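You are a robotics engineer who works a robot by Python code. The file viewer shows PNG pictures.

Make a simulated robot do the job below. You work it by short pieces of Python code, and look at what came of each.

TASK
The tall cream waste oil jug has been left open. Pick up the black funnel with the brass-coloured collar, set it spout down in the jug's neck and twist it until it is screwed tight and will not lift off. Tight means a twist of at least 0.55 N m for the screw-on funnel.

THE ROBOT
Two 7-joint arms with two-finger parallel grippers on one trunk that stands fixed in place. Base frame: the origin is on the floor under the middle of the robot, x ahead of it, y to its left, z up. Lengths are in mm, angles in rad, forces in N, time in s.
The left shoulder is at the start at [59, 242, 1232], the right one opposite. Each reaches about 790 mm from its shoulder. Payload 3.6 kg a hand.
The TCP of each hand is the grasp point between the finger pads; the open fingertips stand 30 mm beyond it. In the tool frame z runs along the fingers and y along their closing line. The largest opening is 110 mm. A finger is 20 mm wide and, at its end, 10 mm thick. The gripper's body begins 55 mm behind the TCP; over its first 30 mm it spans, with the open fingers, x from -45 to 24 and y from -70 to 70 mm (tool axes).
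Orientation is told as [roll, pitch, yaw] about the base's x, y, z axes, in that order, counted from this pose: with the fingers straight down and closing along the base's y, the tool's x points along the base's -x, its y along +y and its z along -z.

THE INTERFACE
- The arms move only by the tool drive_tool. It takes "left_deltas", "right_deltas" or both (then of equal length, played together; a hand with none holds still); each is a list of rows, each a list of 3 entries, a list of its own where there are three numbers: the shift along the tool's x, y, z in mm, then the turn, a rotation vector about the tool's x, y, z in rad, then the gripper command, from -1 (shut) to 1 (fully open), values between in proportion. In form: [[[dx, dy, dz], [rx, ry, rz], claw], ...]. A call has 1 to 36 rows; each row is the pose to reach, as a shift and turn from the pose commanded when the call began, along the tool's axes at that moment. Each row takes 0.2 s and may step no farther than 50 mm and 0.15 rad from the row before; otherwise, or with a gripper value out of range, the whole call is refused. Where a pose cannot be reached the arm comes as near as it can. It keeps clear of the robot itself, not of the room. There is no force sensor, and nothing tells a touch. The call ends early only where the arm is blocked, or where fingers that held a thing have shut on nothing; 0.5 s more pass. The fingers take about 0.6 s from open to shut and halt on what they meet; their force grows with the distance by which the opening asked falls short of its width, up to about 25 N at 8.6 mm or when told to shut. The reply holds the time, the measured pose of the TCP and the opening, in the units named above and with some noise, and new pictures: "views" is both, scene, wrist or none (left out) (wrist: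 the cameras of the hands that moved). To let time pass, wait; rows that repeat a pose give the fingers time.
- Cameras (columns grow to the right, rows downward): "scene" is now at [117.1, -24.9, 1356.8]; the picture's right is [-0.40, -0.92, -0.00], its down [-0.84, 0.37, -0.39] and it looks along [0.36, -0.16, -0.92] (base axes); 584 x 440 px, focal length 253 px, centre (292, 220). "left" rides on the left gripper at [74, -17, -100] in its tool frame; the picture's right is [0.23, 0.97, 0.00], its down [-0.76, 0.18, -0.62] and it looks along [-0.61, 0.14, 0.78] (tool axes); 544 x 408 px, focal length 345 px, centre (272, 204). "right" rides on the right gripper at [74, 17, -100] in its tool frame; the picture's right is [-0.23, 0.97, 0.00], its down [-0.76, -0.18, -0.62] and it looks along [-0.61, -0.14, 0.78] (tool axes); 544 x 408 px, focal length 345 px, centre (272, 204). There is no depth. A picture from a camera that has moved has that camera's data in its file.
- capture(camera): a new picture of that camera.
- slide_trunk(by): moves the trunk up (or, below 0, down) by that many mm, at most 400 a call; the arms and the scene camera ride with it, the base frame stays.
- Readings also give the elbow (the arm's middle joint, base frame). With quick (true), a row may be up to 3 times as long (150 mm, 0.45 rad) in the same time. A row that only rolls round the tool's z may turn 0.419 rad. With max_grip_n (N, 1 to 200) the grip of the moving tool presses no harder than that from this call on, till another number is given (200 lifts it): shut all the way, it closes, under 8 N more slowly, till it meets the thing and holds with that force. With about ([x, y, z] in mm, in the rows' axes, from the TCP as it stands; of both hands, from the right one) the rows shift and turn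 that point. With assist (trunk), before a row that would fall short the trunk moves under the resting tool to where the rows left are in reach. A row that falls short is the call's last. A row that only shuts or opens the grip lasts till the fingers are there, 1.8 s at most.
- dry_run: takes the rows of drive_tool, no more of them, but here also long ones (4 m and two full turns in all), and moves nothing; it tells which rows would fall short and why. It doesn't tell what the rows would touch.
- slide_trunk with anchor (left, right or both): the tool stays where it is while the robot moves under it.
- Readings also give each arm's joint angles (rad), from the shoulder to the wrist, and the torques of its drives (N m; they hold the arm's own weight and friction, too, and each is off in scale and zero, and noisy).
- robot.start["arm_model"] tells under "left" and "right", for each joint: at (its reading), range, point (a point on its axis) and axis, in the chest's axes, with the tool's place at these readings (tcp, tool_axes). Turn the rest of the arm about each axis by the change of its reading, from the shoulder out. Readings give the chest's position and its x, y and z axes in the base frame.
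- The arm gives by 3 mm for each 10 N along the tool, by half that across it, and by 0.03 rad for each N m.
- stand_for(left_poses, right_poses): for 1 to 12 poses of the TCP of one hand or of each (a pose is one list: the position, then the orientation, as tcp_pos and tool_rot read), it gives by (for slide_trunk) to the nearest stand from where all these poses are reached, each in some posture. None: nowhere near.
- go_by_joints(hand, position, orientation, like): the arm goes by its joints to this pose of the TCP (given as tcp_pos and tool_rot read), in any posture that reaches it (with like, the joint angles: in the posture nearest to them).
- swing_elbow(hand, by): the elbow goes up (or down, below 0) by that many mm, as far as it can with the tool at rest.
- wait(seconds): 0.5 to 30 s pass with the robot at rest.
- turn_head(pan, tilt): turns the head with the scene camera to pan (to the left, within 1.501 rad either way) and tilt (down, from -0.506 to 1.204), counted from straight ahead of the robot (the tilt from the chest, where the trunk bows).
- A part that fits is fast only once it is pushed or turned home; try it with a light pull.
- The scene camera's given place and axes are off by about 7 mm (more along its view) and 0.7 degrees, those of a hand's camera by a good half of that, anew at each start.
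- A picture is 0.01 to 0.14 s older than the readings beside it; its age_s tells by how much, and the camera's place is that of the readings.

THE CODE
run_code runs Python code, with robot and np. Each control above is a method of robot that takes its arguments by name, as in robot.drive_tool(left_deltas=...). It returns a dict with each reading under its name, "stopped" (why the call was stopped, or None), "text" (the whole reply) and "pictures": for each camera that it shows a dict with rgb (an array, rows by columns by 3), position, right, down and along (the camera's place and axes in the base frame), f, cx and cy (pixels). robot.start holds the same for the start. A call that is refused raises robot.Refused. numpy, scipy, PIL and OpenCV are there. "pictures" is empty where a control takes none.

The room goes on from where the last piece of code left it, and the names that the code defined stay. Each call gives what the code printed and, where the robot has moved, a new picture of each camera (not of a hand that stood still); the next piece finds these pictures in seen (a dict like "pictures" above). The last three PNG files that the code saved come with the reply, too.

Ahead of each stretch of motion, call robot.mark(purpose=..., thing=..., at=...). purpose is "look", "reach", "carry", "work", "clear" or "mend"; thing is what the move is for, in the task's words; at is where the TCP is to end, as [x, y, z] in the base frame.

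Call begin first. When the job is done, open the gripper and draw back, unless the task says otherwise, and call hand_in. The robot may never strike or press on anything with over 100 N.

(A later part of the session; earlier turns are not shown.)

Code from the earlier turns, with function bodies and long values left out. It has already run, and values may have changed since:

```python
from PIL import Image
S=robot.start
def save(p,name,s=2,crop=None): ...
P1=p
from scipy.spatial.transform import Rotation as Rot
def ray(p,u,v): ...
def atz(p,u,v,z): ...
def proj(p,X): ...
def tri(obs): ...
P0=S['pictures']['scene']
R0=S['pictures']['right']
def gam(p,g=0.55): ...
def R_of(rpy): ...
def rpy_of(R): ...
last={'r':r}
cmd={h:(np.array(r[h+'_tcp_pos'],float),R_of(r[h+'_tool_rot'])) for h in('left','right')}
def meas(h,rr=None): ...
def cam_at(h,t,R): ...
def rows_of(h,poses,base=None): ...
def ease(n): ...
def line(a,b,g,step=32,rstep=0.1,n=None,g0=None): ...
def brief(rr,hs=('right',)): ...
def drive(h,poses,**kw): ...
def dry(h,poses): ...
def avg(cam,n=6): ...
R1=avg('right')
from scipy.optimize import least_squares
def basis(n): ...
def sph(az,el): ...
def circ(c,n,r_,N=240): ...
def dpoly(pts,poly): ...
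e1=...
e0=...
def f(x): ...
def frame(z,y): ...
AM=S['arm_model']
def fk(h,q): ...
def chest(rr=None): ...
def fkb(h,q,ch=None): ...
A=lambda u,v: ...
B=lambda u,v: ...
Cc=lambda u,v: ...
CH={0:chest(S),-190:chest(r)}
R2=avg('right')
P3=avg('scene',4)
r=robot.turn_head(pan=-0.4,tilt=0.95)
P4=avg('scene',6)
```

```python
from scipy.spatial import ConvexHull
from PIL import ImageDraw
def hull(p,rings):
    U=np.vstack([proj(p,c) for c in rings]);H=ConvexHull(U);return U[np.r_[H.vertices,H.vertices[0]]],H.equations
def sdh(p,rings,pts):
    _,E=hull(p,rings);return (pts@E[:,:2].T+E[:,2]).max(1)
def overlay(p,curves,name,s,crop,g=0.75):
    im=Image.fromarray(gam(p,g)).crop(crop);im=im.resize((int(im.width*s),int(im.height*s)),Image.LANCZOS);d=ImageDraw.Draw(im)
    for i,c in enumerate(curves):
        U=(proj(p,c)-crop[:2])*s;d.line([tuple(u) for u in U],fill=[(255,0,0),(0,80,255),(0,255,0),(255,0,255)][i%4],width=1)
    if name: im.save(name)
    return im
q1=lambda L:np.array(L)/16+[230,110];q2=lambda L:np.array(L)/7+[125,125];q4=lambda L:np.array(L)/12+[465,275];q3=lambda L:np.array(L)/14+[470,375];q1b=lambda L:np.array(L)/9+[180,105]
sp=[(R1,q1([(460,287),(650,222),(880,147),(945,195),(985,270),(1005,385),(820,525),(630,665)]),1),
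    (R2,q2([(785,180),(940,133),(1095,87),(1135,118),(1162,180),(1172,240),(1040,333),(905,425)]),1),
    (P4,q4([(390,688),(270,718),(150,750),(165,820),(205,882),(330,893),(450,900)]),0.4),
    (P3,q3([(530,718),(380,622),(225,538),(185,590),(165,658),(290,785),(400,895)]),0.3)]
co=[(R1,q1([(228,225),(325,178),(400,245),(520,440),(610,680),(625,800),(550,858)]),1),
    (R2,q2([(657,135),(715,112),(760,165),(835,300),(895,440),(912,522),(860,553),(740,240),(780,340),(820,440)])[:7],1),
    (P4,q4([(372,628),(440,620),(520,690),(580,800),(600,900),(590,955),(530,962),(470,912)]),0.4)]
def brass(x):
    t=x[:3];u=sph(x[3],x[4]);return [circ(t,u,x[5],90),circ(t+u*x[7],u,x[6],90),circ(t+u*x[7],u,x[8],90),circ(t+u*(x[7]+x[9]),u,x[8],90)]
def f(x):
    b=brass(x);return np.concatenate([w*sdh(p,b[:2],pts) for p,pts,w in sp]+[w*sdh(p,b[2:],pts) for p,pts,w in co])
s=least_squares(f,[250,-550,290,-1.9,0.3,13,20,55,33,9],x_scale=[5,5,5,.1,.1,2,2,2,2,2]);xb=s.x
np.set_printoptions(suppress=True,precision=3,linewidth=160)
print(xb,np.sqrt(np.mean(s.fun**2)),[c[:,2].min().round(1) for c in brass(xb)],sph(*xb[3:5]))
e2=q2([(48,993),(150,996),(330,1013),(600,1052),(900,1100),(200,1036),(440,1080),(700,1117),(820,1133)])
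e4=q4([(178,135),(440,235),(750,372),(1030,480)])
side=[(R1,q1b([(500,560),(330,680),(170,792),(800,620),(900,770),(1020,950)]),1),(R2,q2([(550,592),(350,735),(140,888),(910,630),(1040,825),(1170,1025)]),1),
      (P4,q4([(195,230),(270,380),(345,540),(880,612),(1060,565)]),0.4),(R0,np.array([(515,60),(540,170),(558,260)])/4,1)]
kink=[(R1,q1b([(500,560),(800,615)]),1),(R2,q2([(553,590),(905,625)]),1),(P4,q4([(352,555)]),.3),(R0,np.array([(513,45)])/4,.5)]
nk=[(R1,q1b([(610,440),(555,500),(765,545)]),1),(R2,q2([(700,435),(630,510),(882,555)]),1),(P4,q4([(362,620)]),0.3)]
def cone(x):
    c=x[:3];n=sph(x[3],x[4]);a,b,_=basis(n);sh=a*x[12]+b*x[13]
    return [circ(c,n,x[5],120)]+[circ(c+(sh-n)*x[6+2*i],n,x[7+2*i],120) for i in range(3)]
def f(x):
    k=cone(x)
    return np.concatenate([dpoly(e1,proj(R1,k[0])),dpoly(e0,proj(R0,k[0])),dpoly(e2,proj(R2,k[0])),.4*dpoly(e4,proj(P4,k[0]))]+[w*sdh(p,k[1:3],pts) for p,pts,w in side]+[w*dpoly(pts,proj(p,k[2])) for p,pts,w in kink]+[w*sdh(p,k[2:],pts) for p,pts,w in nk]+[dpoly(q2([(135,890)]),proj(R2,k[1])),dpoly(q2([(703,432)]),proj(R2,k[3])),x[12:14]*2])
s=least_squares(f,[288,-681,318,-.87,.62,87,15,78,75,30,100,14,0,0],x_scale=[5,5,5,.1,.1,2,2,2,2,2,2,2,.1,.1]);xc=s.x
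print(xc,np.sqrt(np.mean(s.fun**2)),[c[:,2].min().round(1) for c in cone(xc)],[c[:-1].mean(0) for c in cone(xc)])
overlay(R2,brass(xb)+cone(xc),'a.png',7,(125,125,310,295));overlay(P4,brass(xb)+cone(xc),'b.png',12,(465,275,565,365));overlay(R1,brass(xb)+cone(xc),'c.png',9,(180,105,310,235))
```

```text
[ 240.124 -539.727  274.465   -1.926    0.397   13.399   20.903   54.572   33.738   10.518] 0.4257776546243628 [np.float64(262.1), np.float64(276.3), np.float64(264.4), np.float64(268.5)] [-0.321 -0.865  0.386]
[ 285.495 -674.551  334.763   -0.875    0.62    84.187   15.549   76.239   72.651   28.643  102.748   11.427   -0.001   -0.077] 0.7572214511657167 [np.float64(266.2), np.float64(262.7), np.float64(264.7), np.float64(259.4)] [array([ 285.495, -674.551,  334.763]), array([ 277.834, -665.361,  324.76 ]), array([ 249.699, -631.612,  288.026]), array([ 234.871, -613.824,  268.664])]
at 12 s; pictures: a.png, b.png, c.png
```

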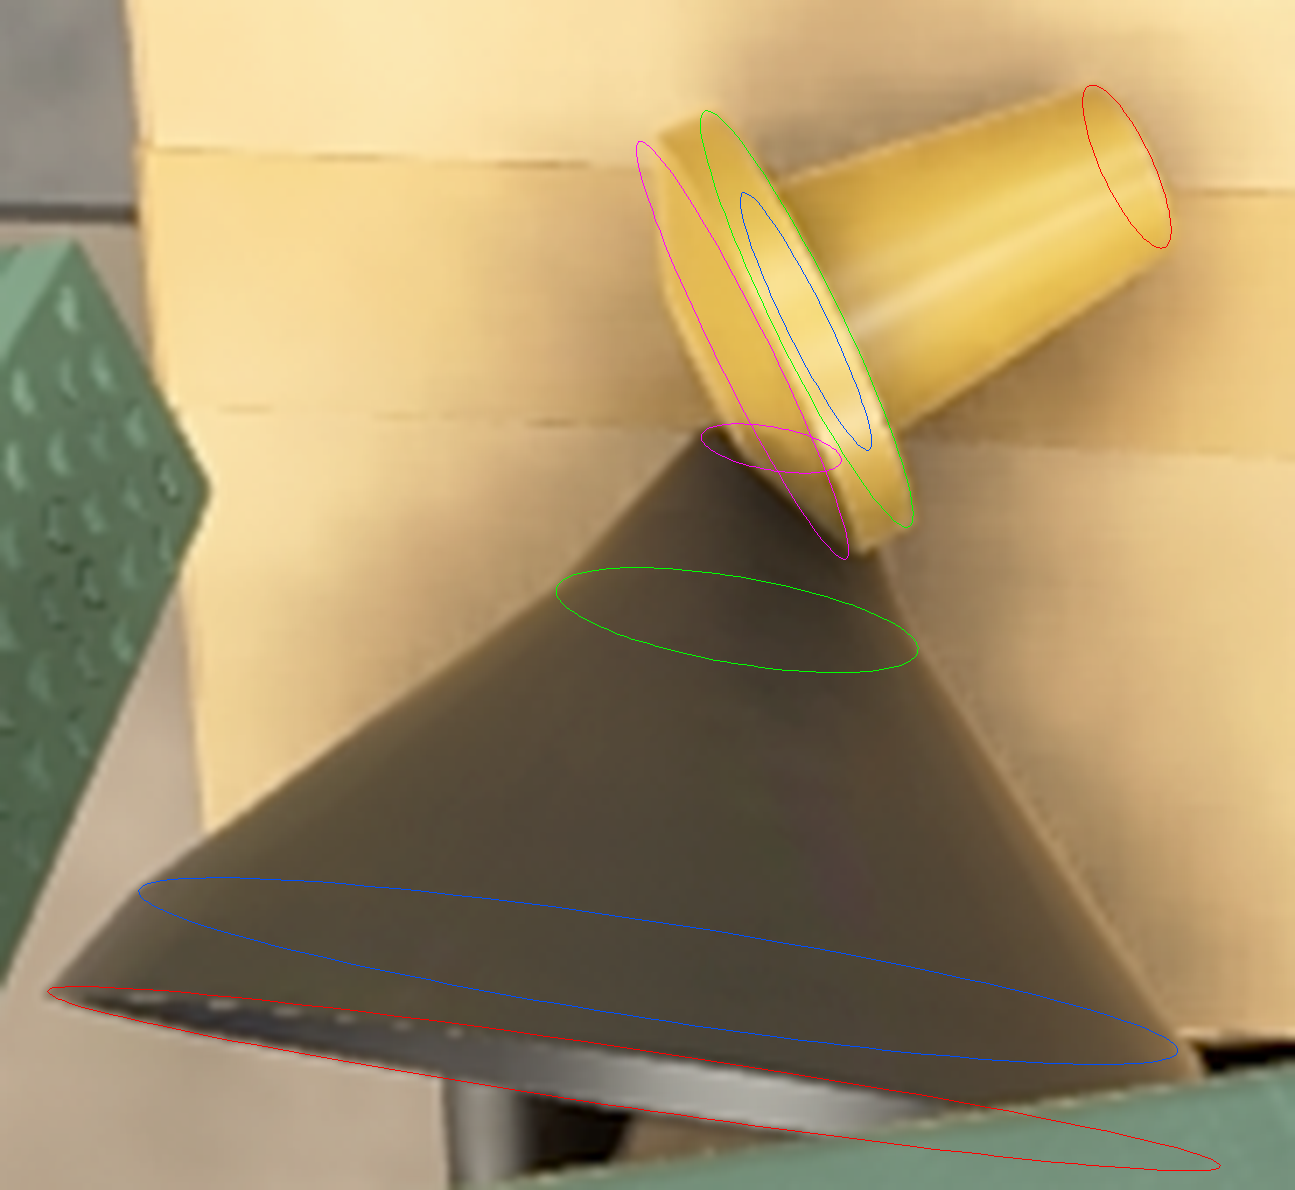

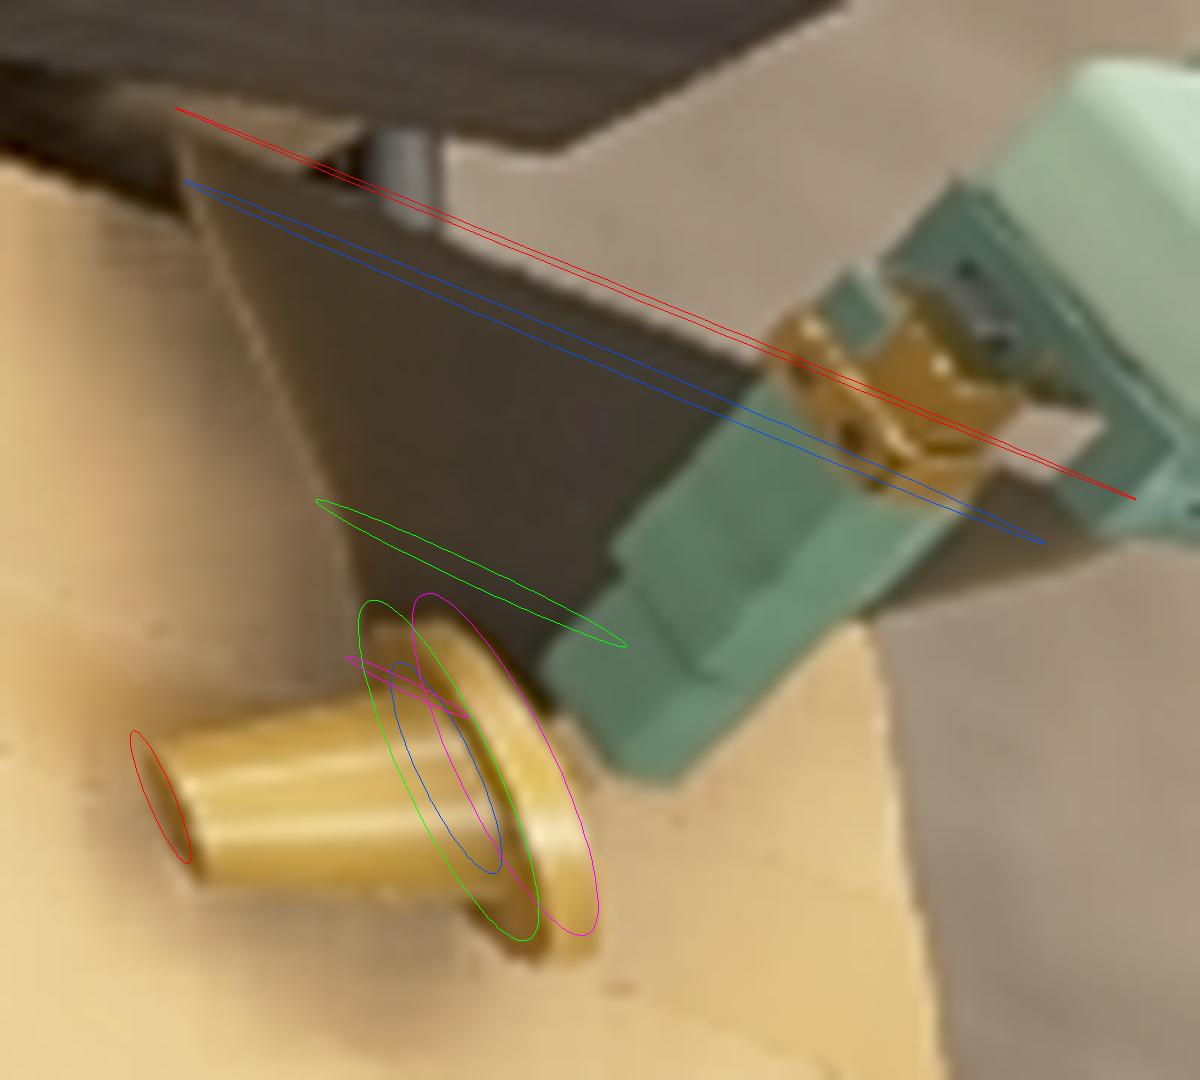

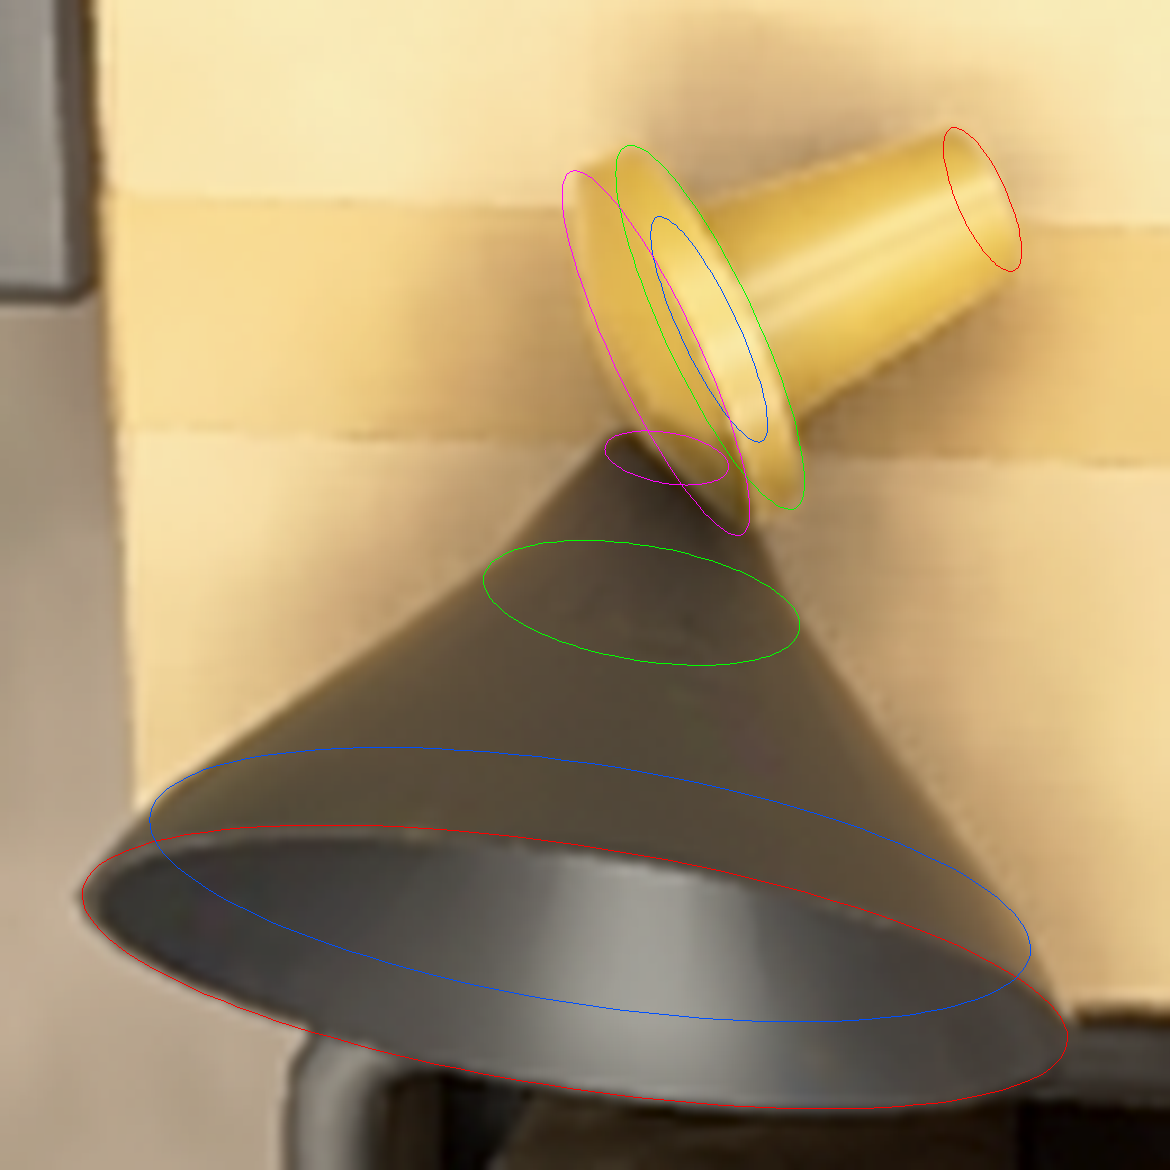

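```python
from scipy.ndimage import map_coordinates, gaussian_filter
def rsq(c,yaw,h,rc,N=10):
    pts=[]
    for k in range(4):
        for a in np.linspace(0,np.pi/2,4):
            v=np.array([h-rc+rc*np.cos(a),h-rc+rc*np.sin(a)]);pts.append((k,v))
        for s_ in np.linspace(1,-1,N)[1:-1]: pts.append((k,np.array([(h-rc)*s_,h])))
    out=[]
    for k,v in pts+pts[:1]:
        a=yaw+k*np.pi/2;out.append([c[0]+v[0]*np.cos(a)-v[1]*np.sin(a),c[1]+v[0]*np.sin(a)+v[1]*np.cos(a),c[2]])
    return np.array(out)
nob=[(P0,290.9,181),(P1,178.4,281.3),Cc(177,132),(P3,431.3,239.5),(P4,328.2,224.3)]
N0,e=tri(nob);print(N0,e)
def samp(img,U): return map_coordinates(img,[U[:,1]-.5,U[:,0]-.5],order=1,mode='nearest')
from scipy.optimize import minimize
ims=[];nob2=[]
for p,u,v in nob:
    img=gaussian_filter(p['rgb'][...,2].astype(float),0.5)
    c0=atz(p,u,v,N0[2])
    s=minimize(lambda x:-samp(img,proj(p,rsq([x[0],x[1],N0[2]],x[2]/50,x[3],8))).mean(),[c0[0],c0[1],0,25],method='Nelder-Mead',options=dict(initial_simplex=np.array([c0[0],c0[1],0,25])+np.r_[np.zeros((1,4)),np.eye(4)*2]))
    x=s.x;uv=proj(p,[x[0],x[1],N0[2]]);print(x,uv,s.fun);nob2.append((p,*uv))
    ims.append(overlay(p,[rsq([x[0],x[1],N0[2]],x[2]/50,x[3],8)],None,8,(int(u)-25,int(v)-25,int(u)+25,int(v)+25),1))
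N0,e=tri(nob2);print(N0,e)
def tile(ims,name,nc=3):
    w=max(i.width for i in ims);h=max(i.height for i in ims);W=Image.new('RGB',(w*min(nc,len(ims)),h*((len(ims)+nc-1)//nc)))
    for k,i in enumerate(ims):W.paste(i,(k%nc*w,k//nc*h))
    W.save(name)
tile(ims,'a.png')
print(tri([(R1,189,57),(R2,137,43),(P4,548.5,416.5)]),tri([(R1,385.5,60.5),(R2,434.5,49),(P4,417,361.5),(P3,392.5,373)]))
print(tri([(R1,189,57),(R2,137,43)]),tri([(R1,385.5,60.5),(R2,434.5,49)]))
for uv in[(469,233),(529,246),(459,130),(501,136),(555,235),(525,145)]: print(atz(P4,*uv,468).round())
```

```text
[ 545.987 -208.227  606.155] [[-0.1, -0.1], [0.6, -0.3], [-1.0, -0.5], [-0.4, -0.4], [1.5, -0.2]]
[ 545.04  -209.572    5.13    26.637] [291.3   180.968] -160.26003525183353
[ 546.386 -207.137    3.759   26.618] [178.69  281.285] -173.03586488805098
[ 545.972 -210.901    3.567   26.461] [405.159 238.594] -169.81257773299328
[ 546.586 -209.875    3.414   26.509] [431.639 239.116] -167.86381152493715
[ 546.978 -205.615    3.742   26.189] [328.266 224.18 ] -184.42132170136622
[ 547.388 -209.275  604.085] [[-0.3, -0.2], [0.4, -0.5], [-0.7, -0.3], [-0.6, -0.0], [1.4, -0.2]]
(array([  51.186, -582.315,  249.407]), [[-1.0, -1.3], [-0.4, -0.3], [-1.2, -1.4]]) (array([ 268.662, -351.118,  207.607]), [[1.5, -6.1], [-4.0, -7.6], [-12.2, 3.1], [14.1, 2.3]])
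(array([  55.494, -580.606,  258.236]), [[0.1, -0.5], [-0.1, 0.7]]) (array([ 267.244, -371.763,  270.365]), [[-0.0, 0.1], [-0.0, -0.3]])
[ 460. -583.  468.]
[ 374. -691.  468.]
[ 805. -882.  468.]
[ 721. -990.  468.]
[ 370. -780.  468.]
[  654. -1024.   468.]
at 12 s; pictures: a.png
```

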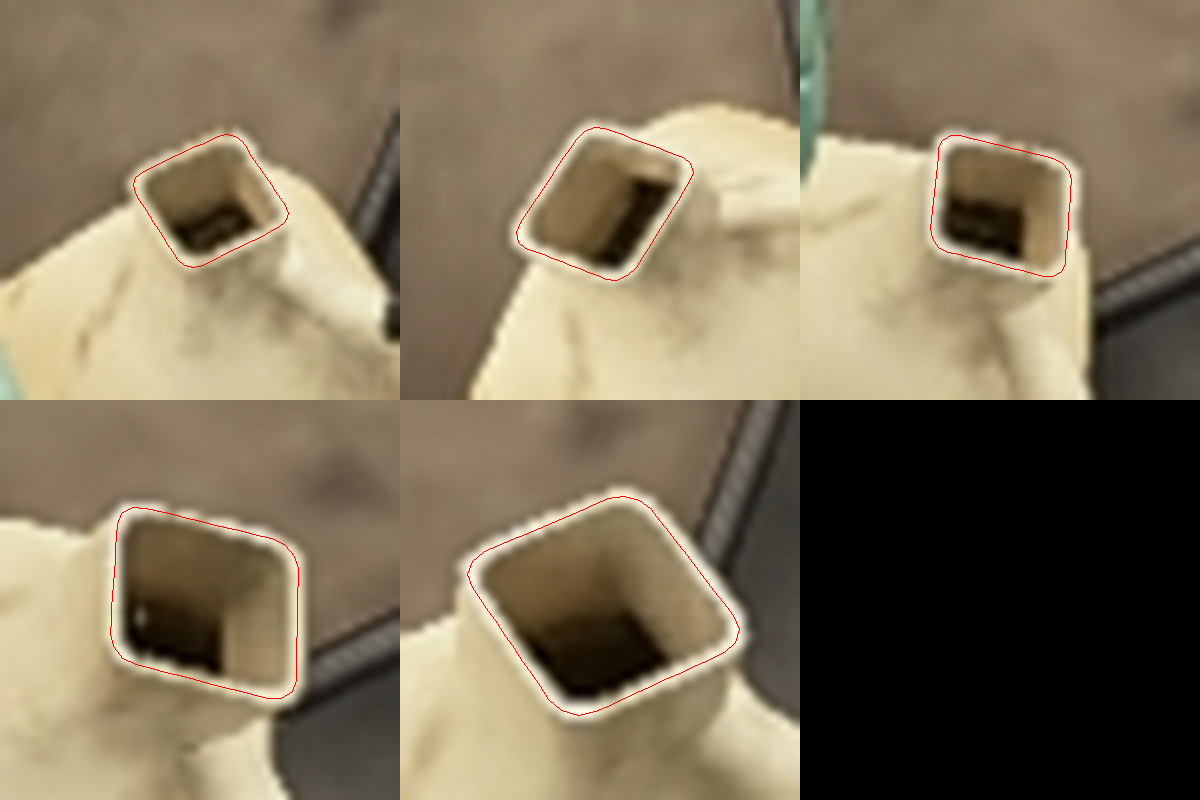

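```python
uF=sph(*xb[3:5]);tipF=xb[:3].copy();colF=tipF+uF*xb[7]
nC=sph(*xc[3:5]);aC,bC,_=basis(nC);KC=[c[:-1].mean(0) for c in cone(xc)];rC=[xc[5],xc[7],xc[9],xc[11]]
print(aC,bC)
def wall(phi,i): return KC[i]+rC[i]*(bC*np.cos(phi)+aC*np.sin(phi))
def unit(v): return v/np.linalg.norm(v)
def grasp(phi,psi,depth=10,flip=1):
    p0,p1,p2=wall(phi,0),wall(phi,1),wall(phi,2)
    pe=p1+unit(p2-p1)*23;g=unit(pe-p0)
    tg=-bC*np.sin(phi)+aC*np.cos(phi);nrm=unit(np.cross(g,tg));nrm*=np.sign(nrm@(p0-KC[0]));tg=np.cross(nrm,g)*np.sign(np.cross(nrm,g)@tg)
    z=g*np.cos(psi)-tg*np.sin(psi)
    return p0+g*(depth+10)-z*10+nrm*0.0,frame(z,nrm*flip)
sh=fkb('right',r['right_joint angles'])[2][1];print(sh)
for phi in(0,.2,.4,.6):
    for psi in(0,.15,.3,.45):
        t,R=grasp(phi,psi);w=t-R[:,2]*190
        d=w-colF;dr=d-uF*(d@uF);e_=t-colF
        print(phi,psi,t.round(),rpy_of(R).round(2),'reach',np.linalg.norm(w-sh).round(),np.linalg.norm(w-R[:,2]*55-sh).round(),'tilt',np.degrees(np.arccos(-R[:,2]@uF)).round(),'wrist r,h',np.linalg.norm(dr).round(),(d@uF).round(),'tcp r,h',np.linalg.norm(e_-uF*(e_@uF)).round(),(e_@uF).round())
```

```text
[-0.767 -0.641  0.   ] [-0.372  0.446  0.814]
[ 200.556 -241.598  885.269]
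0 0 [ 252. -635.  394.] [ 0.3 -0.   0.7] reach 543.0 527.0 tilt 60.0 wrist r,h 252.0 166.0 tcp r,h 89.0 70.0
0 0.15 [ 251. -636.  394.] [ 0.31 -0.14  0.65] reach 556.0 545.0 tilt 52.0 wrist r,h 235.0 189.0 tcp r,h 88.0 71.0
0 0.3 [ 250. -637.  393.] [ 0.32 -0.29  0.6 ] reach 572.0 565.0 tilt 44.0 wrist r,h 215.0 209.0 tcp r,h 87.0 72.0
0 0.45 [ 249. -637.  393.] [ 0.33 -0.43  0.55] reach 589.0 587.0 tilt 36.0 wrist r,h 193.0 225.0 tcp r,h 86.0 73.0
0.2 0 [ 241. -645.  392.] [ 0.29 -0.15  0.82] reach 561.0 549.0 tilt 54.0 wrist r,h 232.0 195.0 tcp r,h 80.0 82.0
0.2 0.15 [ 240. -647.  392.] [ 0.3  -0.29  0.77] reach 580.0 574.0 tilt 45.0 wrist r,h 212.0 217.0 tcp r,h 79.0 83.0
0.2 0.3 [ 239. -647.  392.] [ 0.32 -0.44  0.72] reach 601.0 600.0 tilt 37.0 wrist r,h 190.0 236.0 tcp r,h 78.0 84.0
0.2 0.45 [ 238. -648.  391.] [ 0.35 -0.58  0.67] reach 623.0 628.0 tilt 29.0 wrist r,h 165.0 251.0 tcp r,h 77.0 85.0
0.4 0 [ 231. -657.  389.] [ 0.27 -0.3   0.94] reach 586.0 579.0 tilt 48.0 wrist r,h 208.0 222.0 tcp r,h 70.0 94.0
0.4 0.15 [ 230. -658.  388.] [ 0.28 -0.44  0.9 ] reach 610.0 609.0 tilt 39.0 wrist r,h 187.0 243.0 tcp r,h 68.0 95.0
0.4 0.3 [ 229. -659.  387.] [ 0.31 -0.59  0.85] reach 634.0 640.0 tilt 31.0 wrist r,h 162.0 260.0 tcp r,h 67.0 96.0
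0.4 0.45 [ 229. -660.  386.] [ 0.34 -0.73  0.79] reach 659.0 671.0 tilt 22.0 wrist r,h 135.0 273.0 tcp r,h 66.0 97.0
0.6 0 [ 223. -669.  383.] [ 0.21 -0.44  1.08] reach 617.0 614.0 tilt 41.0 wrist r,h 182.0 247.0 tcp r,h 58.0 105.0
0.6 0.15 [ 223. -670.  382.] [ 0.23 -0.59  1.04] reach 644.0 649.0 tilt 33.0 wrist r,h 159.0 265.0 tcp r,h 57.0 106.0
0.6 0.3 [ 222. -672.  381.] [ 0.26 -0.74  1.  ] reach 670.0 682.0 tilt 24.0 wrist r,h 133.0 280.0 tcp r,h 56.0 106.0
0.6 0.45 [ 221. -672.  380.] [ 0.31 -0.88  0.94] reach 697.0 715.0 tilt 16.0 wrist r,h 105.0 290.0 tcp r,h 55.0 107.0
at 12 s; pictures: none, as the robot has not moved
```

```python
def chest_at(s):
    ss=[0,-190,-340];x=np.polyval(np.polyfit(ss,[39.8,108.7,183.4],2),s);p=np.polyval(np.polyfit(ss,[.1088,.3076,.5304],2),s)
    return np.array([x,0,1234.5+s]),Rot.from_euler('y',p).as_matrix()
def jac(h,q,ch):
    t,R,p,a=fkb(h,q,ch);return t,R,p,np.r_[np.cross(a,t-p).T/1000,a.T]
def ik(h,t,R,q,ch,it=25,k=0.03):
    rg=np.array(AM[h]['range']);mid=rg.mean(1);q=np.array(q,float)
    for i in range(it):
        t1,R1_,p,J=jac(h,q,ch);e=np.r_[(t-t1)/1000,Rot.from_matrix(R@R1_.T).as_rotvec()]
        W=np.diag([1,1,1,.3,.3,.3]);J=W@J;Jp=J.T@np.linalg.inv(J@J.T+1e-5*np.eye(6))
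        dq=Jp@(W@e)
        if i<5: dq+=(np.eye(7)-Jp@J)@(-k*((q-mid)/(rg[:,1]-mid))**3*5)
        q=np.clip(q+np.clip(dq,-.2,.2),rg[:,0]+.03,rg[:,1]-.03)
        if i>5 and np.abs(e).max()<2e-4: break
    return q,np.linalg.norm(e[:3])*1000,np.linalg.norm(e[3:]),p
Z=np.array([0,0,1.])
def Rz(a): return Rot.from_euler('z',a).as_matrix()
def seat_pose(colT,uT,alpha,N,dz=0):
    # hand pose with the spout axis upright, collar at N+dz, wrist at azimuth alpha from the neck
    R=Rot.align_vectors([Z],[uT])[0].as_matrix();w=R@(np.array([0,0,-190.])-colT)
    R=Rz(alpha-np.arctan2(w[1],w[0]))@R
    return N+Z*dz-R@colT,R
N0=np.array([547,-208,605.])
for flip in(1,-1):
    tG,RG=grasp(0,0.38,flip=flip);colT=RG.T@(colF-tG);uT=RG.T@uF
    q=np.array(r['right_joint angles']);ch=chest_at(-340)
    for t,R,_ in line(cmd['right'],(tG-RG[:,2]*70,RG),0)+line((tG-RG[:,2]*70,RG),(tG,RG),0): q,e,e2_,p=ik('right',t,R,q,ch)
    print('flip',flip,'grasp q',q,round(e,1),colT,uT)
    for sl in(-190,-250):
      for a0 in(-70,):
        qq=q.copy();ch=chest_at(sl);a=(tG+Z*(340+sl+80),RG);b=seat_pose(colT,uT,np.radians(a0),N0,80)
        for t,R,_ in line(a,b,0): qq,e,e2_,p=ik('right',t,R,qq,ch)
        print(' slide',sl,'turn',np.linalg.norm(Rot.from_matrix(RG.T@b[1]).as_rotvec()).round(2))
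        for al in range(a0,-330,-5):
            qq,e,e2_,p=ik('right',*seat_pose(colT,uT,np.radians(al),N0),qq,ch)
            if (al-a0)%30==0: print('   ',al,qq.round(2),round(e,1),round(e2_,3),p[3].round(),p[5].round())
```

```text
flip 1 grasp q [ 2.937  2.252 -2.536  0.795  2.087 -1.743 -1.243] 81.5 [ 29.946  23.801 106.12 ] [ 0.556 -0.321 -0.767]
 slide -190 turn 2.35
    -70 [ 1.32  0.74 -1.27  0.97  2.53 -1.86  2.27] 0.0 0.0 [ 344. -431.  914.] [ 617. -400.  823.]
    -100 [ 1.04  1.06 -1.11  1.54  2.26 -1.25  2.59] 0.0 0.0 [ 254. -501.  918.] [ 512. -409.  823.]
    -130 [ 1.12  1.26 -1.43  1.97  1.59 -0.55  2.97] 0.0 0.331 [ 219. -530.  957.] [ 416. -364.  823.]
    -160 [ 0.31 -0.37  0.56  2.25  0.85 -2.06  2.97] 75.0 0.354 [ 154. -143.  743.] [ 358. -321.  845.]
    -190 [ 0.18 -0.37  0.24  2.31  0.01 -1.53  2.97] 153.5 0.881 [ 119. -135.  744.] [ 361. -248.  855.]
    -220 [ 0.9  -0.37  0.75  2.35 -0.63 -1.8   2.97] 386.2 1.176 [ 317. -147.  808.] [ 434. -363.  962.]
    -250 [ 1.18 -0.37  0.59  1.78 -1.37 -2.13  2.97] 458.0 1.798 [ 331. -138.  824.] [ 503. -267. 1018.]
    -280 [ 2.1  -0.37  2.54  1.48 -0.32  0.95  2.58] 289.1 0.605 [ 422. -144. 1080.] [ 581. -275.  876.]
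    -310 [ 1.7  -0.37  2.42  0.32 -0.34  1.86  2.39] 142.2 0.22 [ 410. -211.  906.] [ 674. -166.  796.]
 slide -250 turn 2.35
    -70 [ 1.53  0.93 -1.4   1.31  2.62 -1.79  2.39] 0.0 0.0 [ 347. -475.  895.] [ 617. -400.  823.]
    -100 [ 1.3   1.24 -1.26  1.78  2.33 -1.2   2.68] 0.0 0.0 [ 261. -527.  906.] [ 512. -409.  823.]
    -130 [ 1.42  1.41 -1.56  2.19  1.59 -0.61  2.97] 0.1 0.476 [ 221. -545.  938.] [ 416. -364.  823.]
    -160 [ 2.19 -0.37  2.54  2.48  0.06 -1.82  1.55] 76.2 0.273 [ 450. -144. 1011.] [ 331. -326.  821.]
    -190 [ 2.46 -0.37  2.54  2.48  0.48 -1.47  1.61] 269.8 0.604 [ 427. -144. 1098.] [ 369. -326.  881.]
    -220 [ 2.6  -0.37  2.54  2.48  1.03 -1.05  1.75] 412.8 1.118 [ 407. -144. 1136.] [ 381. -326.  912.]
    -250 [ 2.76 -0.37  2.54  2.48  2.83 -0.66  0.68] 443.9 1.867 [ 378. -144. 1174.] [ 389. -326.  949.]
    -280 [ 2.82 -0.37  2.54  2.2   2.83 -1.05  0.21] 464.3 0.943 [ 366. -144. 1187.] [ 468. -329.  990.]
    -310 [ 1.48 -0.37  2.54  0.06  2.83 -2.83  0.91] 220.3 1.699 [ 433. -144.  872.] [688. -65. 758.]
flip -1 grasp q [ 0.024  0.902  0.448  0.74   2.11  -1.718  1.858] 0.0 [-29.946 -23.801 106.12 ] [-0.556  0.321 -0.767]
 slide -190 turn 2.35
    -70 [-1.12  2.54 -0.03  0.06  2.83 -2.83  2.97] 548.9 1.979 [ 381. -415. 1099.] [ 623. -571. 1135.]
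    -100 [-1.12  2.54 -0.03  0.06  2.83 -2.83  2.97] 548.5 2.463 [ 381. -415. 1099.] [ 623. -571. 1135.]
    -130 [-1.12  2.54 -0.03  0.06  2.83 -2.83  2.97] 566.6 2.954 [ 381. -415. 1099.] [ 623. -571. 1135.]
    -160 [-1.12  2.34 -0.83  0.06  2.83 -2.83  2.97] 694.9 2.995 [ 368. -433. 1099.] [ 587. -619. 1137.]
    -190 [-1.12  2.54  0.79  2.28  0.74 -1.65  2.97] 112.1 0.305 [ 396. -402. 1056.] [ 379. -170.  885.]
    -220 [-1.12  2.54  1.01  2.08  1.41 -2.03  2.97] 177.5 0.468 [ 397. -399. 1062.] [ 451. -149.  926.]
    -250 [-1.12  2.54  0.89  1.79  1.7  -1.77  2.97] 194.4 0.509 [ 397. -400. 1059.] [ 520. -198.  893.]
    -280 [-1.11  2.54  0.6   1.59  2.01 -1.33  2.97] 242.4 0.602 [ 394. -406. 1055.] [ 540. -285.  836.]
    -310 [-0.89  2.54  0.04  1.75  2.83 -0.58  2.97] 364.4 0.778 [ 385. -419. 1054.] [ 414. -401.  767.]
 slide -250 turn 2.35
    -70 [-1.12  2.54  0.07  0.07  2.83 -2.83  2.97] 466.8 2.041 [ 414. -413. 1017.] [ 660. -564. 1033.]
    -100 [-1.12  2.54  0.07  0.07  2.83 -2.83  2.97] 503.1 2.397 [ 385. -451. 1010.] [ 606. -638. 1019.]
    -130 [-1.12  2.54  0.07  0.07  2.83 -2.83  2.97] 531.7 2.848 [ 376. -461. 1007.] [ 589. -657. 1014.]
    -160 [-1.12  2.27 -1.13  0.07  2.83 -2.83  2.97] 662.5 2.812 [ 381. -454. 1019.] [ 580. -663. 1041.]
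    -190 [ 1.21  0.87 -1.5   2.46  0.82 -1.96  2.69] 0.0 0.0 [ 320. -461.  827.] [ 346. -173.  823.]
    -220 [ 0.4  -0.07 -0.58  2.19  0.14 -2.27  2.12] 0.0 0.0 [ 182. -204.  667.] [391. -77. 823.]
    -250 [ 0.57 -0.37 -0.42  1.78 -0.15 -2.36  2.5 ] 6.7 0.018 [ 233. -117.  700.] [478. -20. 819.]
    -280 [ 0.89 -0.37 -0.08  1.34 -0.17 -2.56  2.97] 85.6 0.168 [ 320. -126.  737.] [598. -72. 798.]
    -310 [ 1.33 -0.37  0.83  1.14 -0.86 -2.34  2.97] 223.4 0.267 [ 407. -148.  817.] [ 671. -267.  832.]
at 12 s; pictures: none, as the robot has not moved
```

```python
def rot(a,th): return Rot.from_rotvec(unit(np.array(a,float))*th).as_matrix()
def pk1(w,p,q):
    p=p-w*(w@p);q=q-w*(w@q);return np.arctan2(w@np.cross(p,q),p@q)
def three(w1,w2,w3,R):
    p=w3;q=R@w3;d=w1@w2
    al=(d*(w2@p)-w1@q)/(d*d-1);be=(d*(w1@q)-w2@p)/(d*d-1);cr=np.cross(w1,w2)
    g2=(1-al*al-be*be-2*al*be*d)/(cr@cr)
    if g2<0: return []
    out=[]
    for sg in(1,-1):
        c=al*w1+be*w2+sg*np.sqrt(g2)*cr;t2=pk1(w2,p,c);t1=pk1(w1,c,q)
        R3=(rot(w1,t1)@rot(w2,t2)).T@R;v=unit(np.cross(w3,w2));out.append(np.array([t1,t2,pk1(w3,v,R3@v)]))
    return out
wrap=lambda a:(a+np.pi)%(2*np.pi)-np.pi
def aik(h,t,R,sw,ch):
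    m=AM[h];at=np.array(m['at']);P=np.array(m['point']);Ax=np.array([unit(np.array(a)) for a in m['axis']]);Rt=np.array(m['tool_axes']).T;rg=np.array(m['range'])
    t=ch[1].T@(t-ch[0]);R=ch[1].T@R;w=t+R@(Rt.T@(P[5]-np.array(m['tcp'])));s=P[1];D=np.linalg.norm(w-s)
    q4s=np.linspace(.2,2.51,60)
    key='_d'+h
    if key not in last: last[key]=np.array([np.linalg.norm(P[3]+rot(Ax[3],q-at[3])@(P[5]-P[3])-s) for q in q4s])
    ds=last[key]
    if not ds[-1]<D<ds[0]: return []
    q4=np.interp(-D,-ds,q4s);R4=rot(Ax[3],q4-at[3]);w0=P[3]+R4@(P[5]-P[3])-s
    n=unit(w-s);dn=ch[1].T@(-Z);dn=unit(dn-n*(dn@n));e=rot(n,sw*(-1 if h=='right' else 1))@dn
    R3=frame(n,e)@frame(w0,P[3]-s).T;out=[]
    for a in three(Ax[0],Ax[1],Ax[2],R3):
        qa=wrap(a+at[:3])
        if np.any(qa<rg[:3,0]) or np.any(qa>rg[:3,1]): continue
        for b in three(Ax[4],Ax[5],Ax[6],(R3@R4).T@R@Rt.T): out.append(np.r_[qa,q4,wrap(b+at[4:])])
    return out
tG,RG=grasp(0,0.38);colT=RG.T@(colF-tG);uT=RG.T@uF
for sw in(1.2,1.6,2,2.4,2.8): print('grasp',sw,[q.round(2) for q in aik('right',tG,RG,sw,chest())])
for sl in(-290,):
  for al in range(290,-130,-30):
    print(al,*[[q.round(1).tolist() for q in aik('right',*seat_pose(colT,uT,np.radians(al),N0),sw,chest_at(sl)) if q[5]<0 and q[2]<0.5] for sw in(1.0,1.6,2.1)])
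def bez(P,s):
    P=[np.array(p,float) for p in P]
    while len(P)>1: P=[a+(b-a)*s for a,b in zip(P[:-1],P[1:])]
    return P[0]
def curve(P,Ra,Rb,n,g,g0=None,r0=0,r1=1):
    rv=Rot.from_matrix(Ra.T@Rb).as_rotvec()
    return [(bez(P,s),Ra@Rot.from_rotvec(rv*np.clip((s-r0)/(r1-r0),0,1)).as_matrix(),g if g0 is None else g0+(g-g0)*s) for s in ease(n)]
tP=tG-RG[:,2]*70
path=curve([cmd['right'][0],tG-RG[:,2]*115,tP],cmd['right'][1],RG,15,-0.1,1)
dry('right',path+line((tP,RG),(tG,RG),-0.1))
```

```text
grasp 1.2 [array([ 0.11,  0.81,  0.67,  0.74,  1.9 , -1.87, -1.23]), array([ 0.11,  0.81,  0.67,  0.74, -2.43,  1.87,  0.72])]
grasp 1.6 [array([ 0.  ,  0.93,  0.37,  0.74,  2.18, -1.67, -1.31]), array([ 0.  ,  0.93,  0.37,  0.74, -1.97,  1.67,  0.83])]
grasp 2 [array([-0.05,  1.07,  0.04,  0.74,  2.49, -1.48, -1.43]), array([-0.05,  1.07,  0.04,  0.74, -1.51,  1.48,  0.85])]
grasp 2.4 [array([ 0.  ,  1.2 , -0.38,  0.74,  2.84, -1.34, -1.58]), array([ 0.  ,  1.2 , -0.38,  0.74, -1.05,  1.34,  0.8 ])]
grasp 2.8 [array([ 0.3 ,  1.31, -1.04,  0.74, -3.03, -1.26, -1.76]), array([ 0.3 ,  1.31, -1.04,  0.74, -0.58,  1.26,  0.68])]
290 [[1.1, 0.8, -0.6, 1.5, 2.6, -2.4, 2.9]] [[1.7, 1.0, -1.5, 1.5, 2.7, -1.8, 2.5]] [[2.3, 0.9, -2.3, 1.5, 3.0, -1.5, 2.1]]
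260 [[0.7, 0.9, -0.1, 1.9, 2.2, -1.9, -3.1]] [[1.3, 1.3, -1.1, 1.9, 2.3, -1.3, 2.8]] [[-0.6, 2.0, 0.5, 1.9, 2.7, -0.9, 2.3]]
230 [[0.3, 0.9, 0.1, 2.3, 1.8, -1.6, -2.7]] [[0.4, 1.4, -0.3, 2.3, 1.7, -0.9, -2.8]] [[-0.2, 1.9, 0.1, 2.3, 1.6, -0.3, -2.8]]
200 [] [] []
170 [] [] []
140 [] [[1.8, 0.5, -1.9, 2.3, 1.8, -2.5, 0.8]] [[2.3, 0.2, -2.2, 2.3, 1.6, -1.9, 0.7]]
110 [] [[1.9, 0.3, -1.8, 1.9, 2.2, -2.7, 1.2]] [[2.2, 0.1, -2.2, 1.9, 2.0, -2.0, 0.9]]
80 [] [[1.9, 0.2, -1.7, 1.5, 2.5, -2.8, 1.5]] [[2.2, 0.1, -2.1, 1.5, 2.3, -2.1, 1.0]]
50 [] [[1.9, 0.1, -1.7, 1.0, 2.7, -2.9, 1.7]] [[2.1, 0.1, -2.1, 1.0, 2.6, -2.3, 1.2]]
20 [] [[1.8, 0.2, -1.6, 0.7, 2.9, -2.9, 1.9]] [[2.0, 0.1, -2.1, 0.7, 2.9, -2.5, 1.5]]
-10 [] [[1.8, 0.3, -1.6, 0.7, 3.0, -2.7, 2.1]] [[2.0, 0.3, -2.1, 0.7, 3.1, -2.4, 1.7]]
-40 [] [[1.8, 0.7, -1.6, 1.0, 2.9, -2.3, 2.3]] [[2.1, 0.6, -2.2, 1.0, 3.1, -2.0, 1.9]]
-70 [[1.1, 0.8, -0.6, 1.5, 2.6, -2.4, 2.9]] [[1.7, 1.0, -1.5, 1.5, 2.7, -1.8, 2.5]] [[2.3, 0.9, -2.3, 1.5, 3.0, -1.5, 2.1]]
-100 [[0.7, 0.9, -0.1, 1.9, 2.2, -1.9, -3.1]] [[1.3, 1.3, -1.1, 1.9, 2.3, -1.3, 2.8]] [[-0.6, 2.0, 0.5, 1.9, 2.7, -0.9, 2.3]]
right hand would fall short: row 16, 17, 18 (row 16: joint 1, 3 at its end (1 is at the shoulder); short by 18.0 mm and 0.0 rad; another posture of the arm reaches the last pose; with assist the robot looks for a place from which the rows are in reach)
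at 12 s; pictures: scene
```

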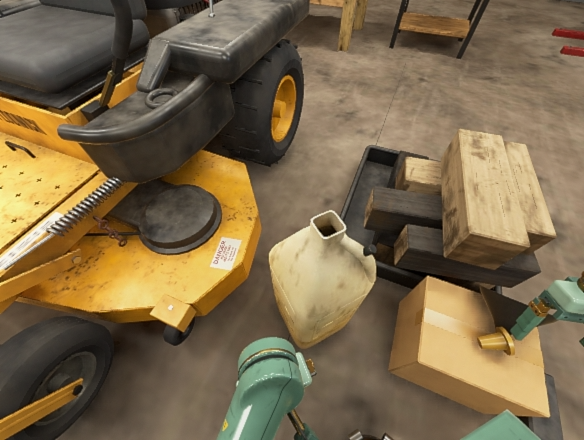

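```python
tP=tG-RG[:,2]*80
qs=aik('right',tP,RG,1.6,chest());print(qs)
qP=qs[0];q0=np.array(last['r']['right_joint angles'])
FP=np.vstack(cone(xc)+brass(xb))
for s_ in np.linspace(0,1,11):
    t,R,p,_=fkb('right',q0+(qP-q0)*s_)
    tips=np.array([t+R@[x,y,30] for x in(-10,10) for y in(-65,-55,55,65)])
    print(round(s_,1),t.round(),rpy_of(R).round(2),'tip z',tips[:,2].min().round(),'clear',np.linalg.norm(tips[:,None]-FP,axis=-1).min().round(),'elbow',p[3].round(),'cam',cam_at('right',t,R)['position'].round())
```

```text
[array([-0.175,  1.021,  0.579,  0.793,  2.299, -1.841, -1.208]), array([-0.175,  1.021,  0.579,  0.793, -2.006,  1.841,  0.77 ]), array([ 2.967,  2.121, -2.562,  0.793,  2.299, -1.841, -1.208]), array([ 2.967,  2.121, -2.562,  0.793, -2.006,  1.841,  0.77 ])]
0.0 [ 226. -520.  520.] [ 0.    0.35 -0.55] tip z 489.0 clear 122.0 elbow [ 248. -534.  986.] cam [ 206. -487.  639.]
0.1 [ 269. -526.  499.] [ 0.11  0.32 -0.28] tip z 460.0 clear 75.0 elbow [ 246. -543.  957.] cam [ 234. -509.  617.]
0.2 [ 310. -532.  483.] [ 0.2   0.26 -0.06] tip z 440.0 clear 54.0 elbow [ 242. -549.  929.] cam [ 264. -531.  599.]
0.3 [ 345. -542.  474.] [0.25 0.18 0.11] tip z 427.0 clear 55.0 elbow [ 235. -553.  902.] cam [ 292. -555.  585.]
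0.4 [ 373. -556.  470.] [0.28 0.09 0.26] tip z 422.0 clear 72.0 elbow [ 225. -554.  875.] cam [ 314. -582.  576.]
0.5 [ 388. -576.  470.] [0.3  0.01 0.37] tip z 422.0 clear 89.0 elbow [ 213. -553.  851.] cam [ 325. -612.  570.]
0.6 [ 390. -599.  471.] [ 0.3  -0.07  0.45] tip z 423.0 clear 100.0 elbow [ 199. -550.  828.] cam [ 323. -645.  566.]
0.7 [ 376. -625.  472.] [ 0.31 -0.14  0.51] tip z 423.0 clear 88.0 elbow [ 183. -544.  806.] cam [ 306. -678.  561.]
0.8 [ 345. -649.  472.] [ 0.31 -0.21  0.55] tip z 422.0 clear 67.0 elbow [ 164. -537.  787.] cam [ 273. -708.  554.]
0.9 [ 299. -666.  469.] [ 0.32 -0.28  0.57] tip z 419.0 clear 54.0 elbow [ 144. -528.  770.] cam [ 224. -730.  544.]
1.0 [ 241. -673.  464.] [ 0.33 -0.36  0.58] tip z 414.0 clear 61.0 elbow [ 122. -516.  756.] cam [ 162. -742.  531.]
at 12 s; pictures: none, as the robot has not moved
```

```python
for sw in np.arange(1.6,3.8,0.15):
    for q in aik('right',*cmd['right'],sw,chest()):
        if q[5]<0: print(round(sw,2),q.round(2),fkb('right',q)[2][3].round())
for nm,P,r0,r1 in[('late rot',[cmd['right'][0],tG-RG[:,2]*115,tP],0.3,1),('early rot',[cmd['right'][0],tG-RG[:,2]*115,tP],0,0.6),('straight',[cmd['right'][0],tP],0,1),
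                  ('fwd',[cmd['right'][0],[290,-620,500],tP],0,1),('back',[cmd['right'][0],[180,-620,500],tP],0,1)]:
    print(nm,end=': ');dry('right',curve(P,cmd['right'][1],RG,15,-0.1,1,r0,r1)+line((tP,RG),(tG,RG),-0.1))
```

```text
1.6 [-0.65  0.78  0.83  2.    1.89 -1.99  1.  ] [  17. -476.  788.]
1.6 [ 2.49  2.36 -2.31  2.    1.89 -1.99  1.  ] [  17. -476.  788.]
1.75 [-0.78  0.86  0.84  2.    1.88 -1.81  0.95] [  25. -492.  818.]
1.75 [ 2.36  2.28 -2.3   2.    1.88 -1.81  0.95] [  25. -492.  818.]
1.9 [-0.93  0.94  0.87  2.    1.87 -1.64  0.9 ] [  38. -507.  848.]
1.9 [ 2.21  2.2  -2.27  2.    1.87 -1.64  0.9 ] [  38. -507.  848.]
2.05 [-1.1   1.02  0.92  2.    1.87 -1.48  0.86] [  55. -519.  876.]
2.05 [ 2.04  2.13 -2.22  2.    1.87 -1.48  0.86] [  55. -519.  876.]
2.2 [ 1.84  2.06 -2.13  2.    1.88 -1.31  0.81] [  77. -529.  902.]
2.35 [ 1.6   2.   -2.    2.    1.9  -1.15  0.76] [ 103. -537.  925.]
2.5 [ 1.31  1.96 -1.82  2.    1.93 -1.    0.7 ] [ 131. -541.  945.]
2.65 [ 0.98  1.94 -1.6   2.    1.98 -0.84  0.63] [ 163. -543.  962.]
2.8 [ 0.65  1.95 -1.38  2.    2.06 -0.69  0.54] [ 196. -542.  974.]
2.95 [ 0.34  1.98 -1.19  2.    2.17 -0.55  0.4 ] [ 230. -538.  982.]
3.1 [ 0.09  2.04 -1.04  2.    2.38 -0.42  0.19] [ 265. -531.  986.]
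3.25 [-0.13  2.11 -0.94  2.    2.73 -0.33 -0.15] [ 299. -522.  985.]
3.4 [ 2.84  0.96  2.26  2.   -3.02 -0.29 -0.64] [ 332. -510.  979.]
3.4 [-0.3   2.18 -0.88  2.   -3.02 -0.29 -0.64] [ 332. -510.  979.]
3.55 [ 2.68  0.88  2.3   2.   -2.49 -0.34 -1.1 ] [ 363. -496.  969.]
3.55 [-0.46  2.26 -0.85  2.   -2.49 -0.34 -1.1 ] [ 363. -496.  969.]
3.7 [ 2.55  0.8   2.31  2.   -2.11 -0.44 -1.36] [ 391. -480.  955.]
3.7 [-0.59  2.34 -0.83  2.   -2.11 -0.44 -1.36] [ 391. -480.  955.]
late rot: right hand would fall short: row 16, 17, 18 (row 16: joint 1, 3 at its end (1 is at the shoulder); short by 12.0 mm and 0.0 rad; another posture of the arm reaches the last pose; with assist the robot looks for a place from which the rows are in reach)
early rot: right hand would fall short: row 16, 17, 18 (row 16: joint 1, 3 at its end (1 is at the shoulder); short by 12.0 mm and 0.0 rad; another posture of the arm reaches the last pose; with assist the robot looks for a place from which the rows are in reach)
straight: right hand would fall short: row 13, 14, 15, 16, 17, 18 (row 13: joint 3, 5 at its end (1 is at the shoulder); short by 10.0 mm and 0.07 rad; another posture of the arm reaches the last pose; with assist the robot looks for a place from which the rows are in reach)
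fwd: right hand would fall short: row 13, 14, 15, 16, 17, 18 (row 13: joint 3, 5 at its end (1 is at the shoulder); short by 11.0 mm and 0.087 rad; another posture of the arm reaches the last pose; with assist the robot looks for a place from which the rows are in reach)
back: right hand would fall short: row 13, 14, 15, 16, 17, 18 (row 13: joint 3, 5 at its end (1 is at the shoulder); short by 11.0 mm and 0.087 rad; another posture of the arm reaches the last pose; with assist the robot looks for a place from which the rows are in reach)
at 12 s; pictures: scene
```

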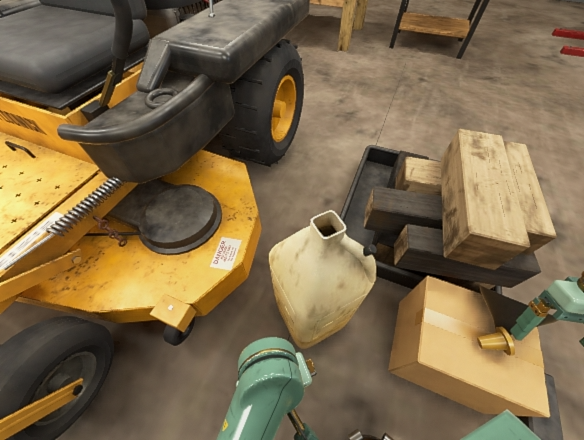

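```python
HP=np.array([[x,y,z] for x in(-10,10) for y in(-68,-55,55,68) for z in(30,0,-30)]+[[x,y,z] for x in(-45,24) for y in(-70,0,70) for z in(-55,-90,-120)]+[[95,17,-100],[90,35,-85],[90,0,-120]],float)
def wood_d(X):
    o=np.array([458,-590.]);a=unit(np.array([345,-299.]));b=np.array([a[1],-a[0]])
    u_=(X[:,:2]-o)@a;v_=(X[:,:2]-o)@b
    return np.linalg.norm(np.c_[np.maximum(0,np.maximum(-u_,u_-470)),np.maximum(0,np.maximum(-v_,v_-230)),np.maximum(0,X[:,2]-472)],axis=1).min()
res=[]
for s1 in(0.6,0.7,0.8,0.9,1.0):
    rv=Rot.from_matrix(cmd['right'][1].T@RG).as_rotvec()
    for sr in(s1,s1-0.15):
      t1=bez([cmd['right'][0],tG-RG[:,2]*115,tP],s1);R1_=cmd['right'][1]@Rot.from_rotvec(rv*sr).as_matrix()
      for sw in np.arange(1.8,3.6,0.1):
        for q in aik('right',t1,R1_,sw,chest()):
            if q[5]<0 and q[1]<1.45 and 0<q[4]<2.8:
                dev=0;cw=1e9;cf=1e9
                for s_ in np.linspace(0,1,11):
                    t,R,p,_=fkb('right',q0+(q-q0)*s_);d=unit(t1-cmd['right'][0]);v=t-cmd['right'][0];dev=max(dev,np.linalg.norm(v-d*(v@d)))
                    X=t+HP@R.T;cw=min(cw,wood_d(X));cf=min(cf,np.linalg.norm(X[:,None]-FP[::4],axis=-1).min())
                res.append((dev,s1,sr,sw,cw,cf,q,t1,R1_))
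res.sort(key=lambda a:a[0])
for a in res[:22]: print(np.round(a[:6],2),a[6].round(2),a[7].round())
```

```text
[91.71  1.    0.85  2.4  10.65  7.07] [-0.61  1.3   0.24  0.93  2.79 -1.34 -1.31] [ 241. -673.  464.]
[99.13  1.    1.    2.2   2.49 25.4 ] [-0.37  1.23  0.19  0.79  2.74 -1.55 -1.43] [ 241. -673.  464.]
[99.96  0.9   0.9   2.3   6.16 16.04] [-0.57  1.26  0.3   0.9   2.75 -1.43 -1.33] [ 240. -674.  470.]
[100.15   1.     0.85   2.3    5.38  13.86] [-0.57  1.26  0.29  0.93  2.71 -1.38 -1.26] [ 241. -673.  464.]
[100.83   0.9    0.75   2.4   16.79   8.3 ] [-0.78  1.3   0.4   1.01  2.72 -1.28 -1.14] [ 240. -674.  470.]
[102.88   0.8    0.8    2.4   20.43   3.24] [-0.82  1.3   0.45  1.02  2.75 -1.3  -1.21] [ 239. -672.  476.]
[103.95   0.8    0.65   2.5   26.47   5.84] [-1.05  1.34  0.58  1.1   2.72 -1.17 -1.03] [ 239. -672.  476.]
[107.33   0.7    0.7    2.5   33.67   6.07] [-1.12  1.32  0.66  1.14  2.74 -1.17 -1.1 ] [ 238. -666.  482.]
[107.86   0.9    0.75   2.3   11.17   9.77] [-0.71  1.26  0.43  1.01  2.63 -1.32 -1.09] [ 240. -674.  470.]
[108.47   0.9    0.9    2.2    1.09  20.88] [-0.53  1.22  0.35  0.9   2.66 -1.47 -1.28] [ 240. -674.  470.]
[108.63   1.     0.85   2.2    2.36  18.43] [-0.53  1.22  0.34  0.93  2.62 -1.43 -1.21] [ 241. -673.  464.]
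[108.74   0.8    0.65   2.4   23.47   8.49] [-0.94  1.3   0.56  1.1   2.63 -1.21 -0.96] [ 239. -672.  476.]
[109.07   1.     1.     2.1    5.59  31.46] [-0.34  1.19  0.26  0.79  2.66 -1.59 -1.39] [ 241. -673.  464.]
[109.56   0.8    0.8    2.3   14.65   8.16] [-0.75  1.25  0.47  1.02  2.66 -1.35 -1.16] [ 239. -672.  476.]
[111.68   0.7    0.7    2.4   30.58   7.05] [-1.01  1.28  0.63  1.14  2.65 -1.22 -1.03] [ 238. -666.  482.]
[114.38   0.8    0.65   2.3   20.96   3.08] [-0.85  1.25  0.56  1.1   2.54 -1.27 -0.91] [ 239. -672.  476.]
[114.58   0.7    0.55   2.4   33.39   8.39] [-1.09  1.28  0.71  1.21  2.53 -1.16 -0.77] [ 238. -666.  482.]
[115.21   0.9    0.75   2.2    5.37  16.61] [-0.65  1.22  0.46  1.01  2.55 -1.37 -1.04] [ 240. -674.  470.]
[116.62   0.8    0.8    2.2    8.99  14.57] [-0.69  1.21  0.5   1.02  2.58 -1.39 -1.11] [ 239. -672.  476.]
[116.91   0.7    0.7    2.3   28.02   4.74] [-0.91  1.24  0.62  1.14  2.56 -1.27 -0.97] [ 238. -666.  482.]
[117.2    0.9    0.9    2.1    2.27  26.86] [-0.49  1.18  0.4   0.9   2.59 -1.52 -1.23] [ 240. -674.  470.]
[117.35   1.     0.85   2.1    0.    26.  ] [-0.49  1.18  0.39  0.93  2.54 -1.48 -1.16] [ 241. -673.  464.]
at 12 s; pictures: none, as the robot has not moved
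```

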